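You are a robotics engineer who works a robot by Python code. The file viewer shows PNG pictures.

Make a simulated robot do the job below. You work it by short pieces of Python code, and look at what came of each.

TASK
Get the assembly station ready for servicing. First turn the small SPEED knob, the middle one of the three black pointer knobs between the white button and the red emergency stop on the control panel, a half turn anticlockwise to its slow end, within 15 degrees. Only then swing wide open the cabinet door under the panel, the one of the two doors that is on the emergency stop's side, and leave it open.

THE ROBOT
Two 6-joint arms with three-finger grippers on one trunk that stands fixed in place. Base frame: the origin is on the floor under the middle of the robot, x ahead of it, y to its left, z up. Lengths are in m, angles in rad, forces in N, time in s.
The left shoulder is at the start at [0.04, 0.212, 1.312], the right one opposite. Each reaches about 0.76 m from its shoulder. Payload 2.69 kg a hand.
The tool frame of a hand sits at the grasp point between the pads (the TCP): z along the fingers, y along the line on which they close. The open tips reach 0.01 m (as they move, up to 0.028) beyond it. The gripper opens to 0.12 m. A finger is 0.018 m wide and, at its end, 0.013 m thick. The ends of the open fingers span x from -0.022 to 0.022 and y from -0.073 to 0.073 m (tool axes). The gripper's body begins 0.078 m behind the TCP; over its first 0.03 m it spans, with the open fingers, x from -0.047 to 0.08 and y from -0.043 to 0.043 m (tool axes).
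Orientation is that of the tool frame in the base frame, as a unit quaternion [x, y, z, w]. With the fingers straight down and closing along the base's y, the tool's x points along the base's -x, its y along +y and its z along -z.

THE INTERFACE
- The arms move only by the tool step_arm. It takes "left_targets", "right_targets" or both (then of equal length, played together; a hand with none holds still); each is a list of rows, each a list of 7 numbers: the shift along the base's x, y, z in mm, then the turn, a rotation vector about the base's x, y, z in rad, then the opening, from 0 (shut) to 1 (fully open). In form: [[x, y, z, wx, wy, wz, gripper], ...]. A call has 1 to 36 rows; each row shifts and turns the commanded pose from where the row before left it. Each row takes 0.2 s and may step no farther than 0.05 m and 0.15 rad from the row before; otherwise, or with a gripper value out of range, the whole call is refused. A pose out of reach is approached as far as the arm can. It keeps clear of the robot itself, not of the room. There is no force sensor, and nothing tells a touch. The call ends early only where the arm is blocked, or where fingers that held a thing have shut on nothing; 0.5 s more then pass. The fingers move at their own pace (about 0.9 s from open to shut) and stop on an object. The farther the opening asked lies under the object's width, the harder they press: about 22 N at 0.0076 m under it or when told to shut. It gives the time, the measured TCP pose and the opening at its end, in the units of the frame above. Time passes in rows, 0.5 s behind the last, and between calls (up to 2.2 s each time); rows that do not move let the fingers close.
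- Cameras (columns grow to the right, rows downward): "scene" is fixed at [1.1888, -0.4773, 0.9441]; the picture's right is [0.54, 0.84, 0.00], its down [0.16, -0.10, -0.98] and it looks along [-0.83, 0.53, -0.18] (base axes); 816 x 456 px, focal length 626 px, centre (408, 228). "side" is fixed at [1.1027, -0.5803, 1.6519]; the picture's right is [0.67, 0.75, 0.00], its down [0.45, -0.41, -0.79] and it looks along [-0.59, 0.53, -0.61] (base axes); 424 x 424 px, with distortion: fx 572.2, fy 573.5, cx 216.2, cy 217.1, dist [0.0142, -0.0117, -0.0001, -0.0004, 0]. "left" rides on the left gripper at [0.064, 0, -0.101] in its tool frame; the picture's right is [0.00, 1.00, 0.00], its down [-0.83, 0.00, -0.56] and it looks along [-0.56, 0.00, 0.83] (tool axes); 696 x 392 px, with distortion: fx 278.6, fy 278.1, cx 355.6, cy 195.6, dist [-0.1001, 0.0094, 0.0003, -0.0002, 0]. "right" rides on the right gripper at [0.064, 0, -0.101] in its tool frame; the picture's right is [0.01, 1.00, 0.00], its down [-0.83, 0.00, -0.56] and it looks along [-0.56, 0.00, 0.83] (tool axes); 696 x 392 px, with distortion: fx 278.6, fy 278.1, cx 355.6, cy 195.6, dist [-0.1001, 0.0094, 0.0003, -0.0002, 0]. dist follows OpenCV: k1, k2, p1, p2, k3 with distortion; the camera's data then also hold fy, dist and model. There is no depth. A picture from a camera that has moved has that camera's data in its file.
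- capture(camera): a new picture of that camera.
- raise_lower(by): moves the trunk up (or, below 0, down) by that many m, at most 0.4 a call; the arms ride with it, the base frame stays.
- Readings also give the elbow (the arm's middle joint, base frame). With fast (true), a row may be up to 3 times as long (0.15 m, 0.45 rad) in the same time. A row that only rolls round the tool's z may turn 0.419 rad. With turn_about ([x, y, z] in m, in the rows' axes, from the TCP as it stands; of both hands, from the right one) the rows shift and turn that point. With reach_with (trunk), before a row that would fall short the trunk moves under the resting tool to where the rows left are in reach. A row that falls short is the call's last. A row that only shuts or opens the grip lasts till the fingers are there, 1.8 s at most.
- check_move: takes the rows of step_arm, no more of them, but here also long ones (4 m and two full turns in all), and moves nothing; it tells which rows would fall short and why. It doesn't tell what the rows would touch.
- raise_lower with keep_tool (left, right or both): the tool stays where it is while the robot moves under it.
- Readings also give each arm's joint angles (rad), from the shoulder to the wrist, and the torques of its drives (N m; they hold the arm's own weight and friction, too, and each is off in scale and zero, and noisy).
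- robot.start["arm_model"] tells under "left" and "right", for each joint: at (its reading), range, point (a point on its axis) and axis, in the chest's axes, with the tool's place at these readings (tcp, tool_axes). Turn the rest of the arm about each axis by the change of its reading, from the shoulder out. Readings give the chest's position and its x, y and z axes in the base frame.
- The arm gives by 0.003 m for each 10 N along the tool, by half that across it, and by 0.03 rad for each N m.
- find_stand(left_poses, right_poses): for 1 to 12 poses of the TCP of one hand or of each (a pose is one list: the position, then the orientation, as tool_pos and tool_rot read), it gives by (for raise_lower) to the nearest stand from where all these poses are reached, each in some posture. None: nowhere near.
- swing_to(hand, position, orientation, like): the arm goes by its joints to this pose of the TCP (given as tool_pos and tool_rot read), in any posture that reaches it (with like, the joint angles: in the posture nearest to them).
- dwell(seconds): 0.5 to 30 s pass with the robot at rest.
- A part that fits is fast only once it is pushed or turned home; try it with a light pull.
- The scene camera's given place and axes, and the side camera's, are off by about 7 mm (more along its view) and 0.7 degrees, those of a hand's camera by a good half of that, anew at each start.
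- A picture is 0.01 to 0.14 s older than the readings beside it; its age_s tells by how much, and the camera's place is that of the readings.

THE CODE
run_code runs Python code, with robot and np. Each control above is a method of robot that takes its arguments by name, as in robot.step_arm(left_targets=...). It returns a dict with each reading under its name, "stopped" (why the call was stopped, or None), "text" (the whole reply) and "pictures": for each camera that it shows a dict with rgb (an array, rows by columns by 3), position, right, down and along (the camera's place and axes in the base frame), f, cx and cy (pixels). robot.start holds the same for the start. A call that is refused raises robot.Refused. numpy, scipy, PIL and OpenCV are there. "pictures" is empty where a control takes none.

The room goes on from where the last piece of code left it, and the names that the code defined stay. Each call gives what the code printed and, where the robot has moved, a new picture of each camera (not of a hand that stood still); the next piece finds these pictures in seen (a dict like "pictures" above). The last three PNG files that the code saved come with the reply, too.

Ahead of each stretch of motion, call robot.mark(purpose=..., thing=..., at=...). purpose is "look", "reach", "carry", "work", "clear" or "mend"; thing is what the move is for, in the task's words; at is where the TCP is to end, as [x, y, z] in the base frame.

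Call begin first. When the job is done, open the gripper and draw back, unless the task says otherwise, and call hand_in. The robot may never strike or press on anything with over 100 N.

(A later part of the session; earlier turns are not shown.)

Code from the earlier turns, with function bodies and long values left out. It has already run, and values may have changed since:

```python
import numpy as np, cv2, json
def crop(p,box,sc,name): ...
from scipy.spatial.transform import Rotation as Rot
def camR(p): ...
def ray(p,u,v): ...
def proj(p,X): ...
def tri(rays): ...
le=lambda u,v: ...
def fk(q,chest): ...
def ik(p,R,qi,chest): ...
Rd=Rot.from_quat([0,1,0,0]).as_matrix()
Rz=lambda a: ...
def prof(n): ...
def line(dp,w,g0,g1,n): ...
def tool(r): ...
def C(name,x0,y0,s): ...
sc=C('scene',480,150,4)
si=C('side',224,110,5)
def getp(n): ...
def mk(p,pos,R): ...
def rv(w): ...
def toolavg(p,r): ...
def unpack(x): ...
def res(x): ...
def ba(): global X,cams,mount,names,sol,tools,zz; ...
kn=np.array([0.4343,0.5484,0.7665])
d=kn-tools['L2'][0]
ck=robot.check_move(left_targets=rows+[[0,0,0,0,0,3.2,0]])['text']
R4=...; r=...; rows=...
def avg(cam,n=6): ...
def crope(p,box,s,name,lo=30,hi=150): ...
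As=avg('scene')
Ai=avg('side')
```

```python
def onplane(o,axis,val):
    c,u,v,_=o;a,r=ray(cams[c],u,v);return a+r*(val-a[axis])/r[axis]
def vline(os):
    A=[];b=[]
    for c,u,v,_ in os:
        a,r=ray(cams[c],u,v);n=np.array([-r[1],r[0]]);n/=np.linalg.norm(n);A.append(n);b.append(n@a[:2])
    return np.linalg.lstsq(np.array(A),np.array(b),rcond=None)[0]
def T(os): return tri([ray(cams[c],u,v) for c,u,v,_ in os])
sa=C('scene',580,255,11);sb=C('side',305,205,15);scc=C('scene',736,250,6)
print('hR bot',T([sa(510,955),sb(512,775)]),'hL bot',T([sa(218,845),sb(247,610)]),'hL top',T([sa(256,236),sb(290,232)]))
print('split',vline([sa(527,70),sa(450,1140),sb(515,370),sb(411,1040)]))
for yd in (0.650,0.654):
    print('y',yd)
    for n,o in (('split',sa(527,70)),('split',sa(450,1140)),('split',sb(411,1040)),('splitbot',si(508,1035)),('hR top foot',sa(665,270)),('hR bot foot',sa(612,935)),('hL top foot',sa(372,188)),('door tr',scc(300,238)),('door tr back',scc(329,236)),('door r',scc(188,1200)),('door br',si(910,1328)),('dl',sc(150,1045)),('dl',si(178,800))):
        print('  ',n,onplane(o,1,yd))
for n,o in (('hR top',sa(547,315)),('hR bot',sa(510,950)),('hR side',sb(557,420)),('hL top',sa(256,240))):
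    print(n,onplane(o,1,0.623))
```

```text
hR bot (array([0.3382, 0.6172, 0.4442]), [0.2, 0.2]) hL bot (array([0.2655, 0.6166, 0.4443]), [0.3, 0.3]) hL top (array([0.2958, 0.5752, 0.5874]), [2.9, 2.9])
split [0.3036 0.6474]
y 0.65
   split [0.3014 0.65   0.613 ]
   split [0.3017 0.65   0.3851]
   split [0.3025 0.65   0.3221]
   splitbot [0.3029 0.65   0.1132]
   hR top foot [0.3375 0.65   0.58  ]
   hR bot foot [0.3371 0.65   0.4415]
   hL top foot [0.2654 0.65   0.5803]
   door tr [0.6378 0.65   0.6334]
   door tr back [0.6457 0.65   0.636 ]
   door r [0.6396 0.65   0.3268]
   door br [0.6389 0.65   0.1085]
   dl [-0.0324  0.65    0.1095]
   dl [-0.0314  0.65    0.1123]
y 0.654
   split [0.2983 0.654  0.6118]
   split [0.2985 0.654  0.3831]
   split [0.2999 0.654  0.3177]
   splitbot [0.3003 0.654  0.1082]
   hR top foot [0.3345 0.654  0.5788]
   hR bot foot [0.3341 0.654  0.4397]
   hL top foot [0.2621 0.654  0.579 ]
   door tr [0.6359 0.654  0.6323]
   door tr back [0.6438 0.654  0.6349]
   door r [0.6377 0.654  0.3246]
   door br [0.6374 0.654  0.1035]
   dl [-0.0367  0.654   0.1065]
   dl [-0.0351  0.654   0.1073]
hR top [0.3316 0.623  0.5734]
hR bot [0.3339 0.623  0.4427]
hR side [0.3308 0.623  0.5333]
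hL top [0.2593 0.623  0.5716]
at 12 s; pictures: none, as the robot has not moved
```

```python
D=np.radians
H=np.array([0.636,0.654]);hb=np.array([0.338,0.616])
def r2(a): return np.array([[np.cos(a),-np.sin(a)],[np.sin(a),np.cos(a)]])
def ori(psi,phi,up):
    z=np.array([np.cos(psi)*np.cos(phi),np.sin(psi)*np.cos(phi),-np.sin(phi)])
    y=np.array([-np.sin(psi),np.cos(psi),0.])*(-1 if up else 1)
    return np.array([np.cross(y,z),y,z]).T
cl=np.array([0.0008,0.0005,0.885])
for up in (0,1):
  for seed in ([0.3,0.5,0,1.3,0.5,0.5,0],[0.3,0.5,0,1.3,-1.5,0.5,2],[0.3,0.5,0,1.3,1.5,-0.5,2],[0.3,0.5,0,1.3,-1.5,-0.5,-1]):
    q=np.array(seed);print('up',up,seed)
    for th,psi in ((0,72),(15,68),(30,64),(45,62),(55,62)):
        R=ori(D(psi),D(12),up);b=np.r_[H+r2(D(th))@(hb-H),0.525];p=b-R[:,2]*0.012
        q,e=ik(p,R,q,cl);pp=fk(q,cl)[2];print('  ',th,q,round(e,4),pp[3],pp[5])
```

```text
up 0 [0.3, 0.5, 0, 1.3, 0.5, 0.5, 0]
   0 [-0.1241  0.5876  0.      1.4985  2.3187  1.1893 -1.4541] 0.0 [0.038  0.3749 0.6396] [0.2677 0.3998 0.5734]
   15 [-0.1202  0.3936  0.      1.6367  2.164   1.2078 -1.5868] 0.0 [0.0357 0.3249 0.613 ] [0.2728 0.3294 0.5734]
   30 [-0.0363  0.1812  0.      1.6274  1.9919  1.1421 -1.69  ] 0.0 [0.0579 0.2653 0.596 ] [0.2972 0.2678 0.5734]
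   45 [ 0.1303  0.0095  0.      1.4529  1.823   1.0956 -1.6948] 0.0 [0.1062 0.2152 0.5981] [0.3454 0.2157 0.5734]
   55 [ 0.2958 -0.0624  0.      1.2226  1.7198  1.1031 -1.6189] 0.0 [0.1525 0.1941 0.6133] [0.3895 0.1874 0.5734]
up 0 [0.3, 0.5, 0, 1.3, -1.5, 0.5, 2]
   0 [-0.1241  0.5874  0.      1.4985 -0.8232 -1.1893  1.6874] 0.0 [0.038  0.3749 0.6396] [0.2677 0.3998 0.5733]
   15 [-0.1201  0.3934  0.      1.6367 -0.9779 -1.2077  1.5547] 0.0 [0.0357 0.3248 0.613 ] [0.2728 0.3294 0.5733]
   30 [-0.0363  0.181   0.      1.6273 -1.15   -1.142   1.4516] 0.0 [0.0579 0.2652 0.5959] [0.2973 0.2678 0.5733]
   45 [ 0.1304  0.0093  0.      1.4527 -1.3188 -1.0955  1.4469] 0.0 [0.1063 0.2152 0.5981] [0.3454 0.2157 0.5733]
   55 [ 0.2959 -0.0626  0.      1.2224 -1.4221 -1.103   1.5228] 0.0 [0.1525 0.1941 0.6133] [0.3895 0.1874 0.5733]
up 0 [0.3, 0.5, 0, 1.3, 1.5, -0.5, 2]
   0 [-0.1241  0.5874  0.      1.4985 -0.8232 -1.1893  1.6874] 0.0 [0.038  0.3749 0.6396] [0.2677 0.3998 0.5733]
   15 [-0.1201  0.3934  0.      1.6367 -0.9779 -1.2077  1.5547] 0.0 [0.0357 0.3248 0.613 ] [0.2728 0.3294 0.5733]
   30 [-0.0363  0.181   0.      1.6273 -1.15   -1.142   1.4516] 0.0 [0.0579 0.2652 0.5959] [0.2973 0.2678 0.5733]
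   45 [ 0.1304  0.0093  0.      1.4527 -1.3188 -1.0955  1.4469] 0.0 [0.1063 0.2152 0.5981] [0.3454 0.2157 0.5733]
   55 [ 0.2959 -0.0626  0.      1.2224 -1.4221 -1.103   1.5228] 0.0 [0.1525 0.1941 0.6133] [0.3895 0.1874 0.5733]
up 0 [0.3, 0.5, 0, 1.3, -1.5, -0.5, -1]
   0 [-0.1241  0.5874  0.      1.4985 -0.8232 -1.1893  1.6874] 0.0 [0.038  0.3749 0.6396] [0.2677 0.3998 0.5733]
   15 [-0.1201  0.3934  0.      1.6367 -0.9779 -1.2077  1.5547] 0.0 [0.0357 0.3248 0.613 ] [0.2728 0.3294 0.5733]
   30 [-0.0363  0.181   0.      1.6273 -1.15   -1.142   1.4516] 0.0 [0.0579 0.2652 0.5959] [0.2973 0.2678 0.5733]
   45 [ 0.1304  0.0093  0.      1.4527 -1.3188 -1.0955  1.4469] 0.0 [0.1063 0.2152 0.5981] [0.3454 0.2157 0.5733]
   55 [ 0.2959 -0.0626  0.      1.2224 -1.4221 -1.103   1.5228] 0.0 [0.1525 0.1941 0.6133] [0.3895 0.1874 0.5733]
up 1 [0.3, 0.5, 0, 1.3, 0.5, 0.5, 0]
   0 [-0.124   0.5876  0.      1.4984  2.3186  1.1893  1.6874] 0.0 [0.038  0.3749 0.6396] [0.2678 0.3998 0.5734]
   15 [-0.1201  0.3936  0.      1.6366  2.1639  1.2078  1.5548] 0.0 [0.0357 0.3248 0.613 ] [0.2728 0.3294 0.5734]
   30 [-0.0362  0.1812  0.      1.6273  1.9919  1.1421  1.4516] 0.0 [0.0579 0.2652 0.5959] [0.2973 0.2678 0.5734]
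   45 [0.1304 0.0095 0.     1.4528 1.823  1.0956 1.4468] 0.0 [0.1063 0.2152 0.5981] [0.3454 0.2157 0.5734]
   55 [ 0.2959 -0.0624  0.      1.2224  1.7197  1.1031  1.5228] 0.0 [0.1525 0.1941 0.6133] [0.3895 0.1874 0.5734]
up 1 [0.3, 0.5, 0, 1.3, -1.5, 0.5, 2]
   0 [-1.1519  2.0249  0.      1.8811 -2.8623  1.2613  2.7912] 0.083 [0.1694 0.4757 0.9122] [0.2468 0.4339 0.6884]
   15 [-1.1519  2.1731  0.      2.0538 -2.839   1.3389  2.8833] 0.0958 [0.2037 0.4538 0.9274] [0.2503 0.3827 0.7025]
   30 [-1.1519  2.5467  0.      2.0804 -2.5754  1.2263  3.002 ] 0.1099 [0.2737 0.3765 0.9586] [0.2942 0.3248 0.7247]
   45 [-1.1519  2.5656  0.      2.0621 -2.7515  1.1604  3.002 ] 0.1303 [0.2765 0.3719 0.9598] [0.2999 0.3238 0.7254]
   55 [-1.1519  2.5656  0.      2.0085 -2.8623  1.09    3.002 ] 0.1517 [0.2765 0.3719 0.9598] [0.311  0.3304 0.7255]
up 1 [0.3, 0.5, 0, 1.3, 1.5, -0.5, 2]
   0 [-0.124   0.5876  0.      1.4984  2.3186  1.1893  1.6874] 0.0 [0.038  0.3749 0.6396] [0.2678 0.3998 0.5734]
   15 [-0.1201  0.3936  0.      1.6366  2.1639  1.2078  1.5548] 0.0 [0.0357 0.3248 0.613 ] [0.2728 0.3294 0.5734]
   30 [-0.0362  0.1812  0.      1.6273  1.9919  1.1421  1.4516] 0.0 [0.0579 0.2652 0.5959] [0.2973 0.2678 0.5734]
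   45 [0.1304 0.0095 0.     1.4528 1.823  1.0956 1.4468] 0.0 [0.1063 0.2152 0.5981] [0.3454 0.2157 0.5734]
   55 [ 0.2959 -0.0624  0.      1.2224  1.7197  1.1031  1.5228] 0.0 [0.1525 0.1941 0.6133] [0.3895 0.1874 0.5734]
up 1 [0.3, 0.5, 0, 1.3, -1.5, -0.5, -1]
   0 [-0.1239  0.5873  0.      1.4985 -0.8232 -1.1893 -1.4543] 0.0 [0.038  0.3749 0.6396] [0.2678 0.3998 0.5733]
   15 [-0.12    0.3933  0.      1.6367 -0.9779 -1.2077 -1.5869] 0.0 [0.0358 0.3248 0.613 ] [0.2729 0.3294 0.5733]
   30 [-0.0362  0.1809  0.      1.6272 -1.15   -1.142  -1.69  ] 0.0 [0.0579 0.2652 0.5959] [0.2973 0.2678 0.5733]
   45 [ 0.1305  0.0092  0.      1.4526 -1.3189 -1.0955 -1.6947] 0.0 [0.1063 0.2151 0.5981] [0.3455 0.2157 0.5733]
   55 [ 0.296  -0.0626  0.      1.2222 -1.4221 -1.1031 -1.6187] 0.0 [0.1525 0.1941 0.6133] [0.3895 0.1874 0.5733]
at 12 s; pictures: none, as the robot has not moved
```

```python
from scipy.interpolate import PchipInterpolator,CubicSpline
from scipy.spatial.transform import Slerp,RotationSpline
def boxpts(lo,hi,st=0.008):
    g=np.meshgrid(*[np.linspace(a,b,max(2,int((b-a)/st)+1)) for a,b in zip(lo,hi)]);return np.array([x.ravel() for x in g]).T
def handpts(gap):
    h=gap/2
    fing=np.vstack([boxpts([-.009,-h-.013,0.005],[.009,-h,.028],.004),boxpts([-.009,-h-.019,-.02],[.009,-h,.005],.004),boxpts([-.011,-h-.023,-.078],[.011,-h,-.02],.006),
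      boxpts([-.022,h,0.005],[.022,h+.013,.028],.004),boxpts([-.022,h,-.02],[.022,h+.019,.005],.004),boxpts([-.024,h,-.078],[.024,h+.023,-.02],.006)])
    body=np.vstack([boxpts([-.05,-.045,-.17],[.04,.045,-.078]),boxpts([.04,-.02,-.14],[.09,.02,-.085])])
    return fing,body
def dbox(Pp,lo,hi):
    d=np.maximum(np.array(lo)-Pp,Pp-np.array(hi));return np.linalg.norm(np.maximum(d,0),axis=1)+np.minimum(d.max(1),0)
env={'panel':([-.015,.499,.66],[.622,.66,.725]),'k1':([.34,.532,.72],[.368,.564,.753]),'k3':([.49,.532,.72],[.518,.564,.753]),'k2':([.418,.544,.72],[.451,.553,.752]),'btn':([.0,.53,.72],[.30,.565,.755]),
'estop':([.557,.542,.72],[.599,.584,.768]),'cab':([-.05,.65,.1],[.65,1.2,.82]),'hL':([.26,.61,.435],[.272,.65,.586])}
def doorframe(Pp,th):
    Q=Pp.copy();Q[:,:2]=(Pp[:,:2]-H)@r2(th)+H;return Q
def clear(p,R,g,q,c,th=0):
    f,b=handpts(g*.12);f=f@R.T+p;b=b@R.T+p;pp=fk(q,c)[2]
    arm=np.vstack([np.linspace(pp[1],pp[3],12),np.linspace(pp[3],pp[5],12),np.linspace(pp[5],pp[6],3)])
    out={}
    for n,(lo,hi) in env.items(): out[n]=min(dbox(f,lo,hi).min(),dbox(b,lo,hi).min(),dbox(arm,lo,hi).min()-.055)
    lo,hi=[.303,.649,.11],[.639,.66,.635]
    out['doorF']=dbox(doorframe(f,th),lo,hi).min();out['doorB']=min(dbox(doorframe(b,th),lo,hi).min(),dbox(doorframe(arm,th),lo,hi).min()-.055)
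    return {k:round(float(v)*1000) for k,v in out.items() if v<0.04}
def torows(p,R,path):
    rows=[]
    for p1,R1_,g in path:
        rows.append([float(v) for v in list((p1-p)*1000)+list(Rot.from_matrix(R1_@R.T).as_rotvec())+[g]]);p,R=p1,R1_
    a=np.array(rows);print('rows',len(a),'max step',np.linalg.norm(a[:,:3],axis=1).max().round(1),np.linalg.norm(a[:,3:6],axis=1).max().round(3))
    return rows
def sim(path,q,c,ths=None):
    for i,(p,R,g) in enumerate(path):
        q,e=ik(p,R,q,c);print(i,p.round(3),q.round(2),round(e,3),fk(q,c)[2][3].round(2),clear(p,R,g,q,c,0 if ths is None else ths[i]))
    return q
pc=np.array([0.4348,0.5487,0.7655]);Rc=Rz(np.pi)@Rd
Rm=ori(D(60),D(25),0)
t=[0,2,5,9,13,18]
pos=PchipInterpolator(t,[pc,pc+[0,-0.001,0.028],[0.425,0.515,0.805],[0.39,0.46,0.785],[0.35,0.445,0.745],[0.305,0.445,0.70]])
sl=PchipInterpolator([0,2,4,16,18],[0,0,0.1,0.92,1]);SL=Slerp([0,1],Rot.from_matrix([Rc,Rm]))
gg=PchipInterpolator([0,2,8,18],[.25,.3,.38,.38])
pathA=[(pc,Rc,0.25)]+[(pos(s),SL(float(np.clip(sl(s),0,1))).as_matrix(),float(gg(s))) for s in np.linspace(0,18,21)[1:]]
rowsA=torows(pc,Rc,pathA)
qA=sim(pathA,np.array(R4['left_joint angles']),np.array(R4['chest position']))
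print(robot.check_move(left_targets=rowsA)['text'])
```

```text
rows 21 max step 17.5 0.157
0 [0.435 0.549 0.766] [ 1.02  0.74  0.    0.68  0.37 -1.8   2.57] 0.0 [0.24 0.41 0.96] {'panel': 12, 'k3': 33, 'k2': 10}
1 [0.435 0.548 0.781] [ 1.04  0.75  0.    0.7   0.37 -1.85  2.57] 0.0 [0.24 0.41 0.96] {'panel': 28, 'k3': 33, 'k2': 12}
2 [0.435 0.548 0.792] [ 1.06  0.75  0.    0.72  0.36 -1.88  2.57] 0.0 [0.24 0.41 0.96] {'panel': 39, 'k3': 35, 'k2': 17}
3 [0.434 0.544 0.798] [ 1.04  0.74  0.    0.78  0.35 -1.92  2.56] 0.0 [0.24 0.41 0.96] {'k3': 39, 'k2': 21}
4 [0.431 0.534 0.802] [ 0.98  0.72  0.    0.93  0.3  -2.    2.51] 0.0 [0.24 0.41 0.95] {'k2': 23}
5 [0.427 0.522 0.805] [ 0.97  0.67  0.    0.96  0.22 -2.01  2.43] 0.012 [0.25 0.4  0.94] {'k2': 27}
6 [0.423 0.51  0.805] [ 0.95  0.63  0.    1.    0.13 -2.01  2.33] 0.023 [0.25 0.39 0.93] {'k2': 30}
7 [0.416 0.496 0.802] [ 0.87  0.58  0.    1.11  0.05 -2.01  2.25] 0.035 [0.25 0.38 0.91] {'k2': 32}
8 [0.408 0.481 0.797] [ 0.71  0.57  0.    1.35  0.02 -2.01  2.2 ] 0.045 [0.22 0.37 0.88] {'k2': 37}
9 [0.399 0.468 0.791] [ 0.58  0.51  0.    1.54 -0.12 -2.01  2.09] 0.049 [0.2  0.36 0.85] {}
10 [0.39  0.46  0.785] [ 0.49  0.42  0.    1.67 -0.33 -2.01  1.93] 0.045 [0.19 0.33 0.82] {}
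11 [0.381 0.455 0.778] [ 0.4   0.36  0.    1.79 -0.47 -2.01  1.77] 0.034 [0.17 0.32 0.8 ] {}
12 [0.372 0.45  0.769] [ 0.33  0.33  0.    1.89 -0.54 -2.01  1.63] 0.019 [0.16 0.31 0.79] {'panel': 36}
13 [0.363 0.447 0.759] [ 0.26  0.32  0.    1.98 -0.56 -2.01  1.51] 0.003 [0.14 0.31 0.78] {'panel': 30}
14 [0.354 0.445 0.749] [ 0.16  0.31  0.    2.04 -0.61 -1.92  1.42] 0.0 [0.11 0.3  0.77] {'panel': 24}
15 [0.345 0.445 0.74 ] [ 0.06  0.29  0.    2.08 -0.65 -1.82  1.35] 0.0 [0.08 0.3  0.77] {'panel': 18}
16 [0.337 0.445 0.732] [-0.04  0.29  0.    2.12 -0.67 -1.71  1.29] 0.0 [0.06 0.3  0.76] {'panel': 13}
17 [0.329 0.445 0.724] [-0.14  0.29  0.    2.14 -0.7  -1.6   1.26] 0.0 [0.03 0.3  0.76] {'panel': 9}
18 [0.321 0.445 0.716] [-0.22  0.3   0.    2.15 -0.72 -1.51  1.25] 0.0 [0.01 0.3  0.77] {'panel': 8, 'btn': 39}
19 [0.313 0.445 0.708] [-0.3   0.31  0.    2.15 -0.74 -1.42  1.24] 0.0 [-0.01  0.3   0.77] {'panel': 7, 'btn': 38}
20 [0.305 0.445 0.7  ] [-0.36  0.32  0.    2.14 -0.76 -1.34  1.25] 0.0 [-0.03  0.31  0.78] {'panel': 6, 'btn': 39}
left hand would fall short: row 6, 7, 8, 9, 10, 11, 12, 13, 14, 15, 16, 17, 18, 19, 20, 21 (row 6: joint 5 at its end (1 is at the shoulder); short by 0.01 m and 0.087 rad; another posture of the arm reaches the last pose; with reach_with the robot looks for a place from which the rows are in reach)
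at 12 s; pictures: scene, side
```

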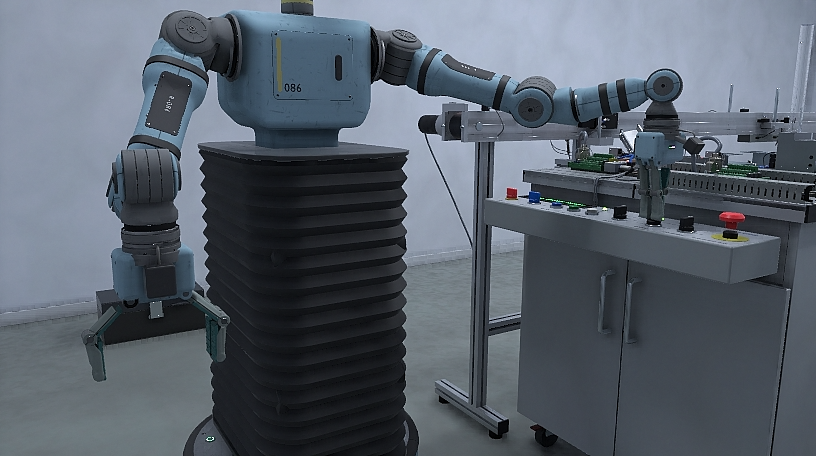

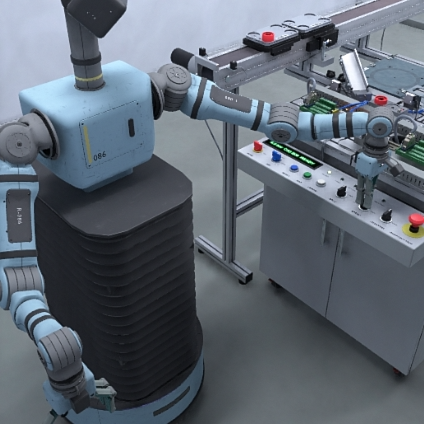

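```python
Rm=ori(D(45),D(24),0);pm=np.array([0.385,0.435,0.69])
t=[0,2,5,9,13,18]
pos=PchipInterpolator(t,[pc,pc+[0,-0.001,0.028],[0.447,0.51,0.80],[0.45,0.455,0.77],[0.425,0.437,0.73],pm])
sl=PchipInterpolator([0,2,4,16,18],[0,0,0.12,0.92,1]);SL=Slerp([0,1],Rot.from_matrix([Rc,Rm]))
pathA=[(pc,Rc,0.25)]+[(pos(s),SL(float(np.clip(sl(s),0,1))).as_matrix(),float(gg(s))) for s in np.linspace(0,18,25)[1:]]
rowsA=torows(pc,Rc,pathA)
qA=sim(pathA,np.array(R4['left_joint angles']),np.array(R4['chest position']))
print(robot.check_move(left_targets=rowsA)['text'])
```

```text
rows 25 max step 13.7 0.146
0 [0.435 0.549 0.766] [ 1.02  0.74  0.    0.68  0.37 -1.8   2.57] 0.0 [0.24 0.41 0.96] {'panel': 12, 'k3': 33, 'k2': 10}
1 [0.435 0.549 0.779] [ 1.04  0.75  0.    0.7   0.37 -1.84  2.57] 0.0 [0.24 0.41 0.96] {'panel': 26, 'k3': 33, 'k2': 12}
2 [0.435 0.548 0.79 ] [ 1.05  0.75  0.    0.72  0.36 -1.87  2.57] 0.0 [0.24 0.41 0.96] {'panel': 37, 'k3': 34, 'k2': 16}
3 [0.435 0.547 0.794] [ 1.06  0.75  0.    0.73  0.36 -1.89  2.57] 0.0 [0.24 0.41 0.96] {'k3': 36, 'k2': 19}
4 [0.438 0.54  0.797] [ 1.02  0.72  0.    0.82  0.31 -1.93  2.53] 0.0 [0.24 0.41 0.95] {'k3': 37, 'k2': 19}
5 [0.442 0.529 0.799] [ 0.98  0.67  0.    0.94  0.23 -1.97  2.45] 0.0 [0.25 0.4  0.94] {'k3': 40, 'k2': 21}
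6 [0.446 0.517 0.8  ] [ 0.95  0.63  0.    1.03  0.16 -2.01  2.38] 0.001 [0.25 0.39 0.93] {'k3': 36, 'k2': 24}
7 [0.447 0.507 0.8  ] [ 0.92  0.58  0.    1.09  0.07 -2.01  2.3 ] 0.006 [0.25 0.37 0.92] {'k3': 34, 'k2': 28}
8 [0.448 0.495 0.797] [ 0.87  0.53  0.    1.17 -0.01 -2.01  2.21] 0.01 [0.25 0.36 0.9 ] {'k3': 31, 'k2': 31}
9 [0.449 0.483 0.791] [ 0.81  0.48  0.    1.27 -0.1  -2.01  2.12] 0.011 [0.25 0.35 0.89] {'panel': 40, 'k3': 30, 'k2': 35}
10 [0.45  0.472 0.785] [ 0.74  0.43  0.    1.38 -0.2  -2.01  2.02] 0.008 [0.24 0.34 0.87] {'panel': 38, 'k3': 34}
11 [0.45  0.462 0.777] [ 0.67  0.38  0.    1.47 -0.29 -2.01  1.91] 0.001 [0.23 0.32 0.85] {'panel': 35, 'k3': 39}
12 [0.45  0.455 0.77 ] [ 0.61  0.34  0.    1.54 -0.37 -1.96  1.79] 0.0 [0.22 0.31 0.84] {'panel': 33}
13 [0.448 0.45  0.763] [ 0.55  0.31  0.    1.6  -0.44 -1.91  1.69] 0.0 [0.21 0.3  0.82] {'panel': 30}
14 [0.445 0.446 0.755] [ 0.47  0.28  0.    1.67 -0.5  -1.84  1.59] 0.0 [0.19 0.29 0.81] {'panel': 27}
15 [0.439 0.442 0.748] [ 0.39  0.26  0.    1.74 -0.55 -1.77  1.5 ] 0.0 [0.17 0.29 0.79] {'panel': 24}
16 [0.433 0.439 0.74 ] [ 0.3   0.24  0.    1.8  -0.58 -1.68  1.42] 0.0 [0.15 0.28 0.78] {'panel': 22}
17 [0.427 0.437 0.732] [ 0.22  0.24  0.    1.85 -0.6  -1.6   1.35] 0.0 [0.13 0.28 0.77] {'panel': 20}
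18 [0.421 0.437 0.726] [ 0.14  0.25  0.    1.88 -0.61 -1.51  1.29] 0.0 [0.11 0.28 0.77] {'panel': 18}
19 [0.416 0.436 0.719] [ 0.07  0.26  0.    1.91 -0.62 -1.42  1.24] 0.0 [0.09 0.29 0.76] {'panel': 16}
20 [0.41  0.436 0.713] [-0.    0.27  0.    1.94 -0.62 -1.34  1.2 ] 0.0 [0.07 0.29 0.76] {'panel': 15}
21 [0.404 0.435 0.707] [-0.07  0.29  0.    1.95 -0.62 -1.26  1.17] 0.0 [0.05 0.3  0.76] {'panel': 14}
22 [0.398 0.435 0.701] [-0.13  0.31  0.    1.96 -0.62 -1.19  1.15] 0.0 [0.03 0.3  0.77] {'panel': 14}
23 [0.392 0.435 0.695] [-0.19  0.34  0.    1.97 -0.63 -1.12  1.14] 0.0 [0.02 0.31 0.77] {'panel': 14}
24 [0.385 0.435 0.69 ] [-0.24  0.36  0.    1.97 -0.64 -1.06  1.13] 0.0 [0.   0.32 0.77] {'panel': 14}
left hand would fall short: row 8, 9, 10 (row 8: joint 5 at its end (1 is at the shoulder); short by 0.008 m and 0.087 rad; another posture of the arm reaches the last pose; with reach_with the robot looks for a place from which the rows are in reach)
at 12 s; pictures: scene, side
```

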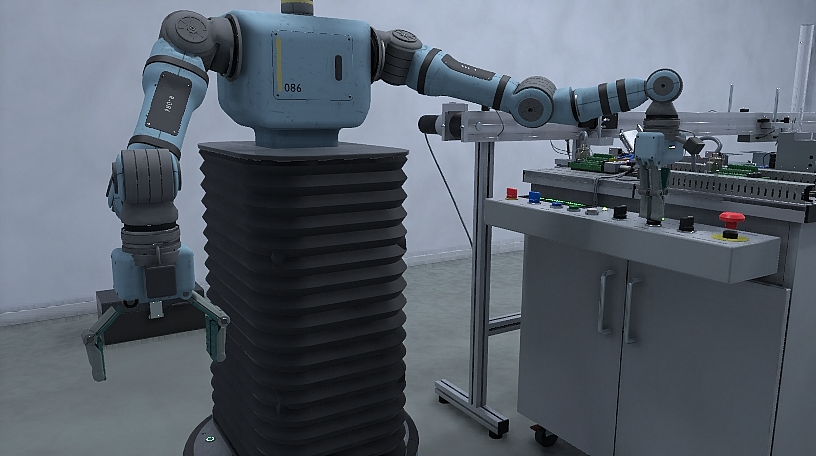

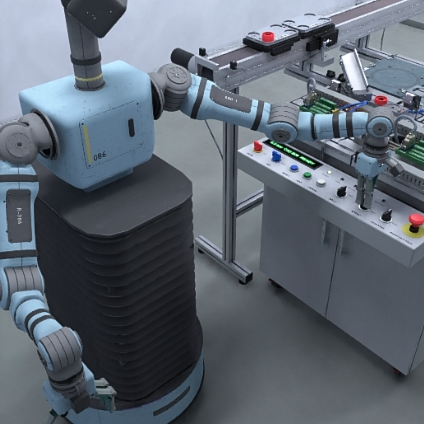

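```python
pm=np.array([0.395,0.422,0.69]);pl=pc+[0,0,0.032]
t=[0,3,7,11,16]
pos=PchipInterpolator(t,[pl,[0.466,0.508,0.804],[0.482,0.45,0.775],[0.45,0.425,0.73],pm])
sl=PchipInterpolator([0,3,7,14,16],[0,0.19,0.43,0.91,1])
pathA0=[(pc,Rc,0.25),(pc+[0,0,0.015],Rc,0.28),(pl,Rc,0.32)]
pathA=[(pos(s),SL(float(np.clip(sl(s),0,1))).as_matrix(),min(0.38,0.32+0.02*s)) for s in np.linspace(0,16,22)[1:]]
rowsA0=torows(pc,Rc,pathA0);rowsA=torows(pl,Rc,pathA)
qA=sim(pathA,np.array(R4['left_joint angles']),np.array(R4['chest position']))
ck=robot.check_move(left_targets=rowsA0+rowsA)['text'];print(ck)
robot.mark(purpose='clear',thing='SPEED knob',at=list(pl))
r=robot.step_arm(left_targets=rowsA0);print(r['text']);R5=r
L5=robot.capture(camera='left')['pictures']['left'];crop(L5,(280,40,450,240),6,'a.png')
```

```text
rows 3 max step 17.0 0.0
rows 21 max step 14.5 0.141
0 [0.445 0.539 0.801] [ 1.07  0.7   0.    0.78  0.26 -1.92  2.5 ] 0.0 [0.25 0.4  0.96] {'k3': 35, 'k2': 23}
1 [0.453 0.528 0.803] [ 1.06  0.65  0.    0.83  0.18 -1.94  2.44] 0.0 [0.26 0.39 0.95] {'k3': 34, 'k2': 26}
2 [0.461 0.518 0.804] [ 1.04  0.6   0.    0.9   0.1  -1.95  2.36] 0.0 [0.26 0.38 0.95] {'k3': 31, 'k2': 30}
3 [0.466 0.507 0.804] [ 1.    0.55  0.    0.97  0.02 -1.97  2.29] 0.0 [0.27 0.37 0.94] {'k3': 29, 'k2': 35}
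4 [0.471 0.496 0.802] [ 0.97  0.5   0.    1.05 -0.05 -1.98  2.22] 0.0 [0.27 0.35 0.92] {'k3': 29}
5 [0.475 0.483 0.797] [ 0.92  0.45  0.    1.12 -0.13 -1.98  2.14] 0.0 [0.27 0.34 0.91] {'k3': 31}
6 [0.478 0.471 0.791] [ 0.88  0.4   0.    1.18 -0.21 -1.97  2.06] 0.0 [0.27 0.33 0.89] {'k3': 33}
7 [0.481 0.46  0.784] [ 0.83  0.35  0.    1.24 -0.29 -1.95  1.98] 0.0 [0.26 0.31 0.88] {'k3': 38}
8 [0.482 0.451 0.776] [ 0.78  0.31  0.    1.3  -0.37 -1.92  1.9 ] 0.0 [0.26 0.3  0.87] {}
9 [0.481 0.445 0.769] [ 0.71  0.27  0.    1.37 -0.44 -1.88  1.8 ] 0.0 [0.25 0.29 0.85] {'panel': 40}
10 [0.476 0.438 0.76 ] [ 0.63  0.24  0.    1.45 -0.51 -1.84  1.7 ] 0.0 [0.23 0.28 0.83] {'panel': 38}
11 [0.469 0.433 0.751] [ 0.54  0.21  0.    1.54 -0.56 -1.78  1.6 ] 0.0 [0.21 0.27 0.81] {'panel': 37}
12 [0.461 0.428 0.742] [ 0.45  0.19  0.    1.63 -0.61 -1.71  1.5 ] 0.0 [0.19 0.27 0.8 ] {'panel': 36}
13 [0.453 0.426 0.733] [ 0.35  0.18  0.    1.7  -0.65 -1.62  1.41] 0.0 [0.17 0.26 0.78] {'panel': 35}
14 [0.446 0.425 0.726] [ 0.26  0.17  0.    1.76 -0.67 -1.53  1.33] 0.0 [0.14 0.26 0.77] {'panel': 32}
15 [0.439 0.424 0.719] [ 0.17  0.18  0.    1.81 -0.67 -1.44  1.25] 0.0 [0.12 0.27 0.77] {'panel': 30}
16 [0.431 0.423 0.713] [ 0.09  0.2   0.    1.86 -0.67 -1.35  1.19] 0.0 [0.09 0.27 0.76] {'panel': 28}
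17 [0.422 0.423 0.706] [ 0.01  0.22  0.    1.89 -0.67 -1.26  1.15] 0.0 [0.07 0.28 0.76] {'panel': 27}
18 [0.414 0.422 0.7  ] [-0.06  0.24  0.    1.92 -0.67 -1.19  1.11] 0.0 [0.05 0.28 0.76] {'panel': 27}
19 [0.404 0.422 0.695] [-0.13  0.26  0.    1.94 -0.67 -1.12  1.09] 0.0 [0.03 0.29 0.76] {'panel': 27}
20 [0.395 0.422 0.69 ] [-0.2   0.29  0.    1.96 -0.67 -1.06  1.08] 0.0 [0.01 0.3  0.76] {'panel': 27}
every row is in reach
clock: 12.8
left_tool_pos: [0.4329, 0.5488, 0.7992]
left_tool_rot: [1.0, 0.003, -0.001, 0.0]
left_finger_gap: 0.0385
left_joint angles: [1.084, 0.752, 0.0, 0.7, 0.342, -1.885, 2.564]
left_joint torques: [11.83, 4.26, -0.47, 4.27, 0.01, -0.03, -0.02]
left_elbow: [0.2452, 0.4116, 0.9723]
right_tool_pos: [0.4291, -0.3546, 0.6421]
right_tool_rot: [0.0, 1.0, -0.002, 0.0]
right_finger_gap: 0.1199
right_joint angles: [0.499, 0.389, 0.0, 1.342, 0.354, -1.859, -0.091]
right_joint torques: [12.56, 4.18, 0.78, 4.87, 0.08, 0.01, 0.18]
right_elbow: [0.1941, -0.3246, 0.822]
left joints allow a turn about the tool's z of: [5.585, -0.349]
trunk travel left (down, up): [-0.171, 0.327]
chest position: [0.0005, -0.0004, 1.0458]
chest axes: [[1.0, 0.0, -0.0001], [0.0, 1.0, 0.0001], [0.0001, -0.0001, 1.0]]
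at 13 s; pictures: scene, left, side, a.png
```

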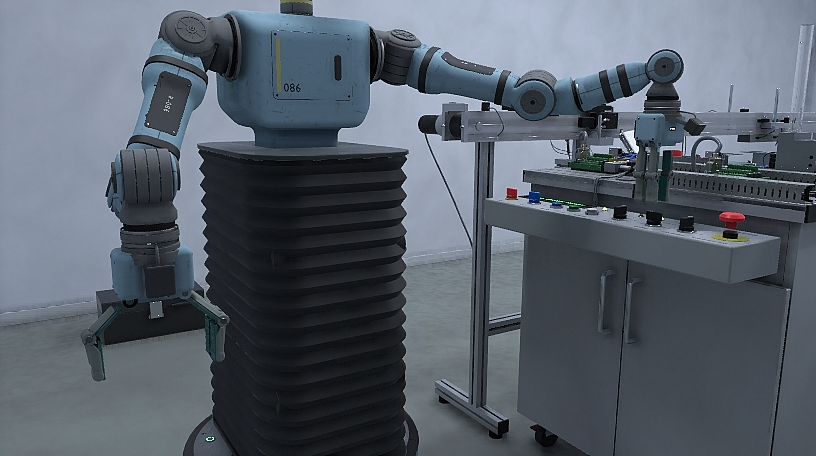

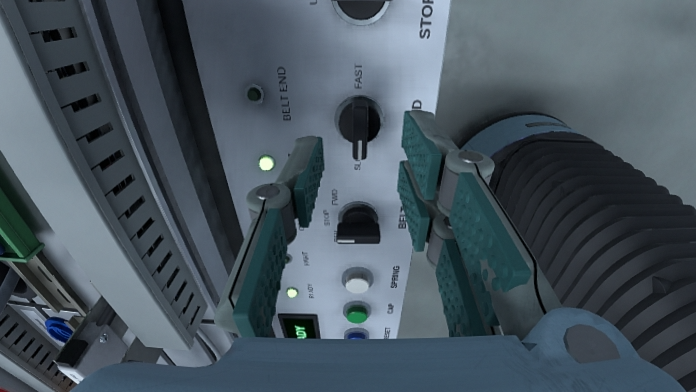

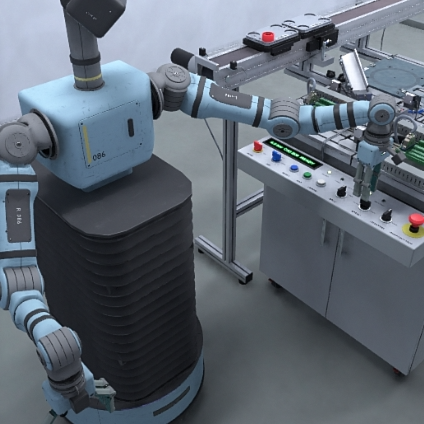

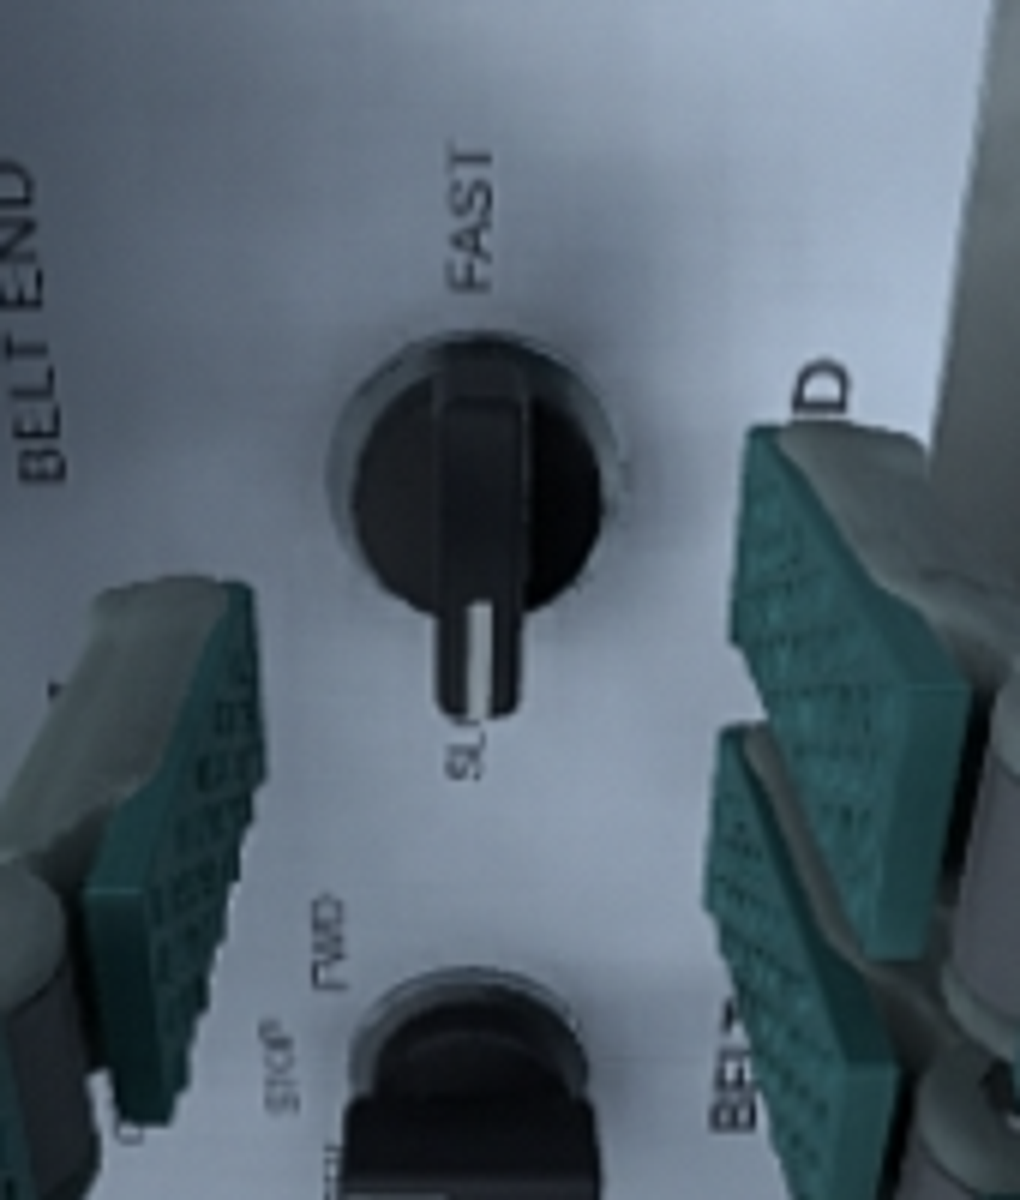

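```python
robot.mark(purpose='reach',thing="cabinet door on the emergency stop's side",at=[0.395,0.422,0.53])
r=robot.step_arm(left_targets=rowsA);print(r['text']);R6=r
L6=robot.capture(camera='left')['pictures']['left']
if r['stopped'] is None and np.linalg.norm(np.array(r['left_tool_pos'])-pm)<0.008:
    r=robot.raise_lower(by=-0.16);print(r['text']);R7=r
    L7=robot.capture(camera='left')['pictures']['left']
```

```text
clock: 17.4
left_tool_pos: [0.394, 0.4223, 0.6889]
left_tool_rot: [-0.323, 0.775, 0.208, 0.502]
left_finger_gap: 0.0448
left_joint angles: [-0.195, 0.298, 0.0, 1.953, -0.667, -1.058, 1.089]
left_joint torques: [3.73, 4.27, -0.49, 5.48, -0.94, 0.7, -0.02]
left_elbow: [0.0131, 0.296, 0.7651]
right_tool_pos: [0.4291, -0.3545, 0.6422]
right_tool_rot: [0.0, 1.0, -0.001, 0.0]
right_finger_gap: 0.1199
right_joint angles: [0.499, 0.389, 0.0, 1.342, 0.354, -1.859, -0.091]
right_joint torques: [12.22, 4.31, 0.89, 4.99, 0.04, 0.04, 0.18]
right_elbow: [0.1941, -0.3246, 0.822]
left joints allow a turn about the tool's z of: [4.014, -1.92]
trunk travel left (down, up): [-0.171, 0.327]
chest position: [0.0005, -0.0003, 1.0458]
chest axes: [[1.0, 0.0, -0.0001], [0.0, 1.0, 0.0], [0.0001, 0.0, 1.0]]
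clock: 19.8
left_tool_pos: [0.3953, 0.4223, 0.5301]
left_tool_rot: [-0.322, 0.774, 0.209, 0.503]
left_finger_gap: 0.0448
left_joint angles: [-0.194, 0.3, 0.0, 1.957, -0.661, -1.063, 1.086]
left_joint torques: [4.24, 3.31, -0.37, 5.55, -1.07, 0.68, 0.01]
left_elbow: [0.0118, 0.2998, 0.604]
right_tool_pos: [0.4292, -0.3531, 0.4842]
right_tool_rot: [0.0, 1.0, -0.001, 0.0]
right_finger_gap: 0.1199
right_joint angles: [0.501, 0.391, 0.0, 1.349, 0.356, -1.864, -0.089]
right_joint torques: [12.22, 4.15, 0.77, 4.63, -0.02, 0.09, 0.14]
right_elbow: [0.1952, -0.3253, 0.6582]
trunk travel left (down, up): [-0.011, 0.487]
chest position: [0.0009, -0.0001, 0.8832]
chest axes: [[1.0, 0.0, -0.0001], [0.0, 1.0, 0.0], [0.0001, 0.0, 1.0]]
at 20 s; pictures: scene, right, left, side
```

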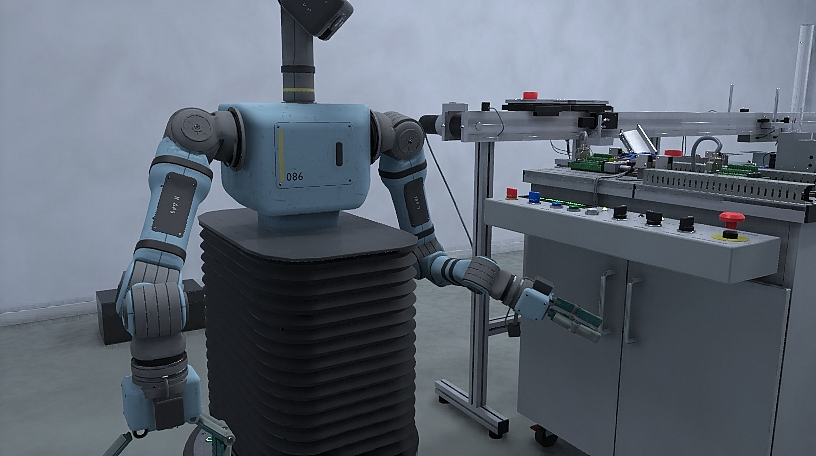

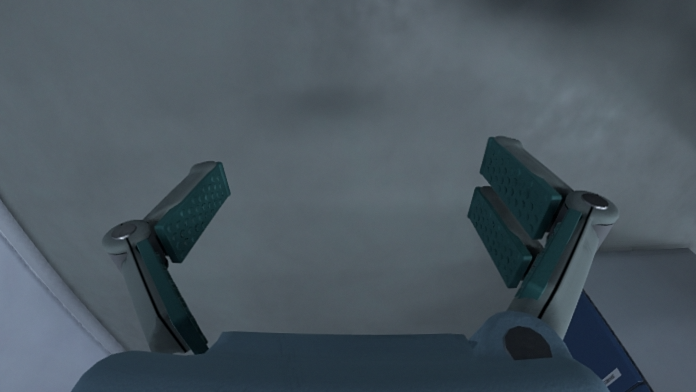

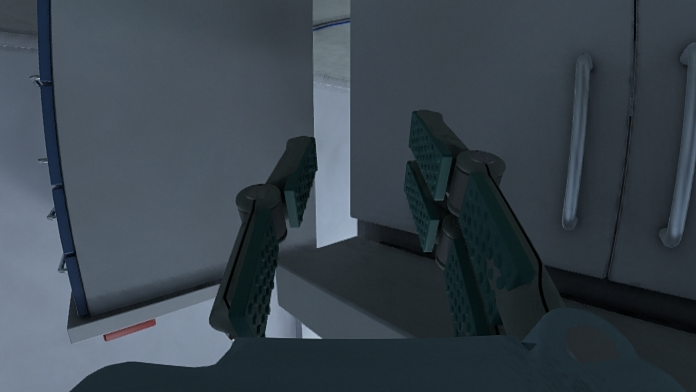

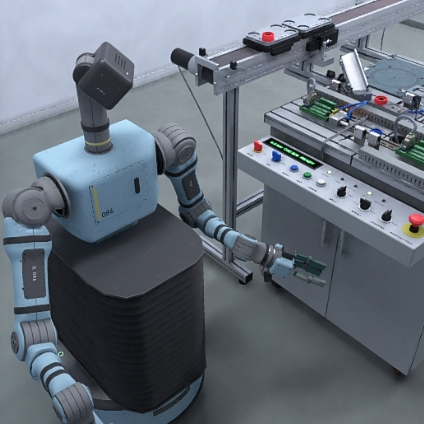

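```python
def handcam(p,r):
    t,R=toolavg(p,r);return mk(p,t+R@mount[0],R@mount[1])
cams['L7']=handcam(L7,R7);cams['L6']=handcam(L6,R6)
A7=avg('left')
crope(A7,(530,30,696,300),5,'a.png',10,110)
crope(A7,(300,150,460,330),5,'b.png',10,130)
crope(L6,(0,0,696,392),1.5,'c.png',0,180)
l7=C('L7',0,0,1)
print('bar',vline([l7(581,90),l7(571,200),sa(547,330),sa(512,900),sb(555,430),sb(520,700)]))
print('barL',vline([l7(690,130),l7(678,220),sa(254,260),sa(222,800),sb(285,280),sb(252,560)]))
print('split',vline([l7(636,30),l7(610,270),sa(527,70),sa(450,1140),sb(515,370),sb(411,1040)]))
print('corner',T([l7(351,217),scc(300,238)]))
```

```text
bar [0.3391 0.6135]
barL [0.2683 0.612 ]
split [0.3027 0.6486]
corner (array([0.6382, 0.65  , 0.6324]), [1.1, 1.1])
at 20 s; pictures: a.png, b.png, c.png
```

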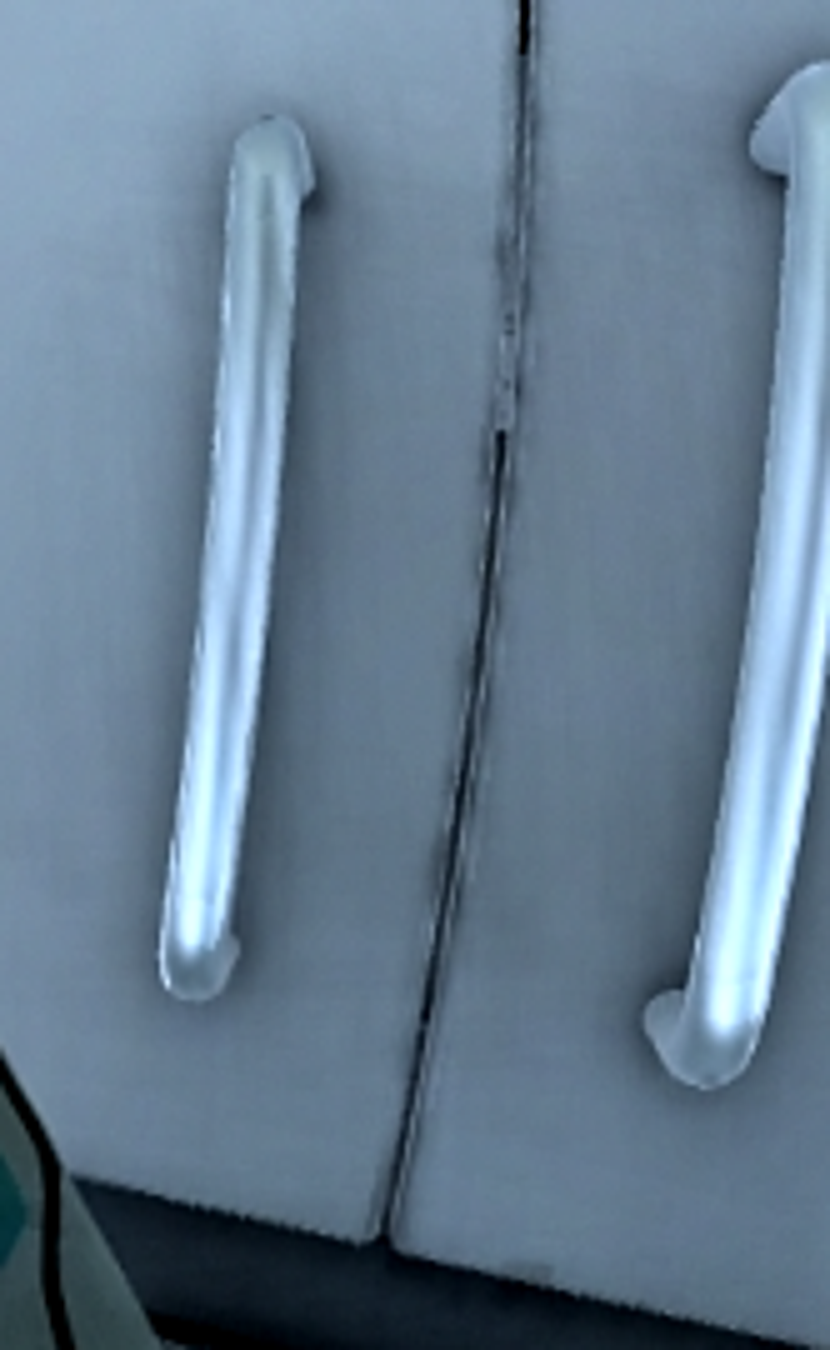

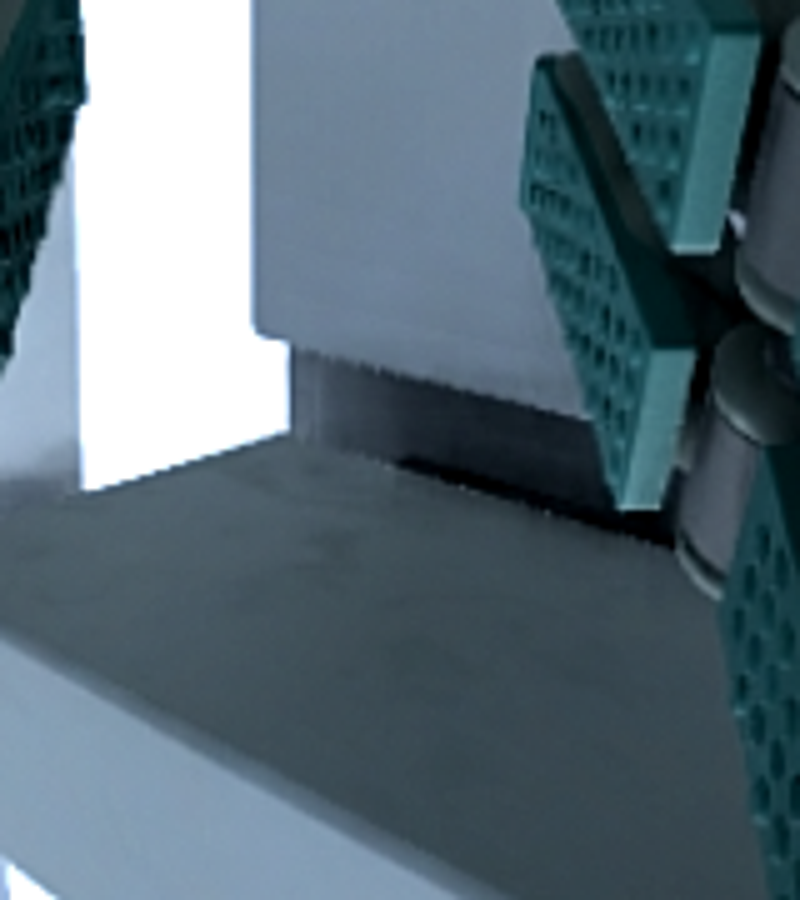

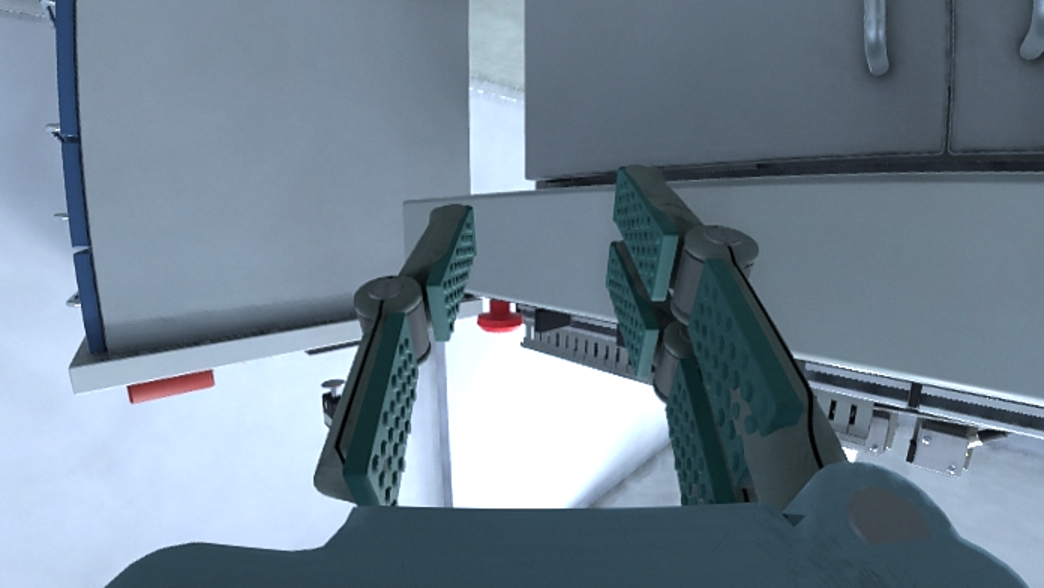

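```python
l6=C('L6',0,0,1.5)
print('bench corner',T([l7(71,343),l6(75,393)]))
hb=np.array([0.339,0.614]);H=np.array([0.636,0.654]);ZB=0.515;PH=8
def grasp(th,psi,off=0.0095):
    R=ori(D(psi),D(PH),0);b=np.r_[H+r2(D(th))@(hb-H),ZB];return b-R[:,2]*off,R
pg,Rg=grasp(0,74)
pre=pg-Rg[:,2]*0.05
def bez(pts,s):
    pts=[np.array(p,float) for p in pts]
    while len(pts)>1: pts=[a+(b-a)*s for a,b in zip(pts,pts[1:])]
    return pts[0]
SL2=Slerp([0,1],Rot.from_matrix([Rm,Rg]))
pathB=[(bez([pm,pre-Rg[:,2]*0.04,pre],s),SL2(min(1,s)).as_matrix(),0.38) for s in prof(8)[1:]]
cl=np.array(R7['chest position'])
rowsB=torows(pm,Rm,pathB)
q=sim(pathB+[(pg,Rg,0.28)],np.array(R7['left_joint angles']),cl)
ths=np.linspace(0,40,6)[1:]
pull=[grasp(th,74-0.5*th)+(0.09,) for th in ths]
q=sim(pull,q,cl,D(ths))
def push(th,psi,rad=0.295,gap=0.0,z=0.53,ph=14):
    R=ori(D(psi),D(ph),0);tip=np.r_[H+r2(D(th))@np.array([-rad,0.006]),z];p=tip-R[:,2]*0.028
    n=np.r_[r2(D(th))@[0,1.],0];f=handpts(0.02)[0];f=f[f[:,2]>-0.005]@R.T+p
    return p+n*(gap-((f-tip)@n).min()),R
pe,Re,_=pull[-1]
ths2=[40,40,40,55,70,85,100]
ps=[(pe-Re[:,2]*0.07,Re,0.2),push(40,22,0.36,0.02)+(0.17,),push(40,20,0.295,0.005)+(.17,)]+[push(th,20)+(.17,) for th in ths2[3:]]
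sim(ps,q,cl,D(ths2))
print(robot.check_move(left_targets=torows(pm,Rm,pathB+[(pg,Rg,0.28)]+pull+ps))['text'])
```

```text
bench corner (array([0.949 , 0.2391, 0.8549]), [0.9, 0.9])
rows 8 max step 44.1 0.089
0 [0.382 0.438 0.664] [-0.08  0.57  0.    2.37 -0.4  -1.59  0.94] 0.0 [0.05 0.37 0.64] {'panel': 12}
1 [0.365 0.459 0.631] [-0.2   0.58  0.    2.29 -0.5  -1.47  1.09] 0.0 [0.02 0.37 0.64] {'panel': 11}
2 [0.349 0.482 0.597] [-0.28  0.57  0.    2.16 -0.63 -1.37  1.25] 0.0 [-0.    0.37  0.64] {'panel': 31}
3 [0.335 0.504 0.568] [-0.3   0.53  0.    2.01 -0.75 -1.3   1.39] 0.0 [-0.01  0.36  0.63] {'panel': 33}
4 [0.326 0.524 0.546] [-0.28  0.49  0.    1.86 -0.86 -1.26  1.5 ] 0.0 [-0.    0.35  0.63] {}
5 [0.322 0.539 0.532] [-0.24  0.46  0.    1.73 -0.94 -1.25  1.59] 0.0 [0.01 0.34 0.62] {}
6 [0.322 0.551 0.525] [-0.18  0.44  0.    1.62 -1.   -1.26  1.66] 0.0 [0.02 0.34 0.62] {'hL': 32}
7 [0.323 0.557 0.523] [-0.14  0.43  0.    1.56 -1.04 -1.27  1.69] 0.0 [0.03 0.33 0.62] {'hL': 28}
8 [0.336 0.605 0.516] [-0.06  0.52  0.    1.36 -0.99 -1.16  1.78] 0.0 [0.05 0.36 0.63] {'cab': 7, 'hL': 24, 'doorF': 6}
0 [0.344 0.564 0.516] [-0.1   0.44  0.    1.47 -1.05 -1.16  1.72] 0.0 [0.04 0.34 0.62] {'doorF': 7}
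1 [0.358 0.525 0.516] [-0.12  0.35  0.    1.54 -1.13 -1.13  1.67] 0.0 [0.04 0.31 0.61] {'doorF': 7}
2 [0.377 0.488 0.516] [-0.1   0.26  0.    1.57 -1.21 -1.07  1.62] 0.0 [0.04 0.29 0.6 ] {'doorF': 7}
3 [0.4   0.455 0.516] [-0.07  0.18  0.    1.56 -1.28 -1.    1.58] 0.0 [0.05 0.26 0.59] {'doorF': 9}
4 [0.429 0.425 0.516] [-0.01  0.11  0.    1.51 -1.34 -0.93  1.56] 0.0 [0.06 0.24 0.59] {'doorF': 12}
0 [0.388 0.369 0.526] [-0.16 -0.07  0.    1.71 -1.48 -0.94  1.5 ] 0.0 [0.02 0.19 0.59] {'doorF': 28}
1 [0.304 0.45  0.537] [-0.81  0.79  0.    1.99 -1.18 -0.71  2.03] 0.0 [-0.09  0.42  0.72] {'panel': 40, 'doorF': 38}
2 [0.363 0.481 0.537] [-0.6   0.85  0.    1.82 -1.06 -0.55  1.99] 0.0 [-0.05  0.43  0.71] {'panel': 16, 'doorF': 5}
3 [0.42  0.418 0.537] [-0.34  0.55  0.    1.84 -0.73 -0.5   1.33] 0.0 [-0.02  0.36  0.64] {'doorF': 0}
4 [0.488 0.375 0.537] [-0.08  0.32  0.    1.71 -0.59 -0.49  0.94] 0.0 [0.05 0.3  0.6 ] {'doorF': 0}
5 [0.567 0.352 0.537] [ 0.21  0.19  0.    1.41 -0.64 -0.43  0.86] 0.0 [0.13 0.27 0.61] {'doorF': 0}
6 [0.65  0.352 0.537] [ 0.56  0.14  0.    0.86 -1.05 -0.27  1.22] 0.0 [0.22 0.25 0.65] {'doorF': 0}
rows 21 max step 117.1 0.568
left hand would fall short: row 7, 8, 9, 10, 11, 12, 13, 14, 15, 16, 17, 18, 19, 20, 21 (row 7: the arm is stretched; short by 0.007 m and 0.035 rad; no clear posture reaches the last pose from here; with reach_with the robot looks for a place from which the rows are in reach)
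at 20 s; pictures: scene, side
```

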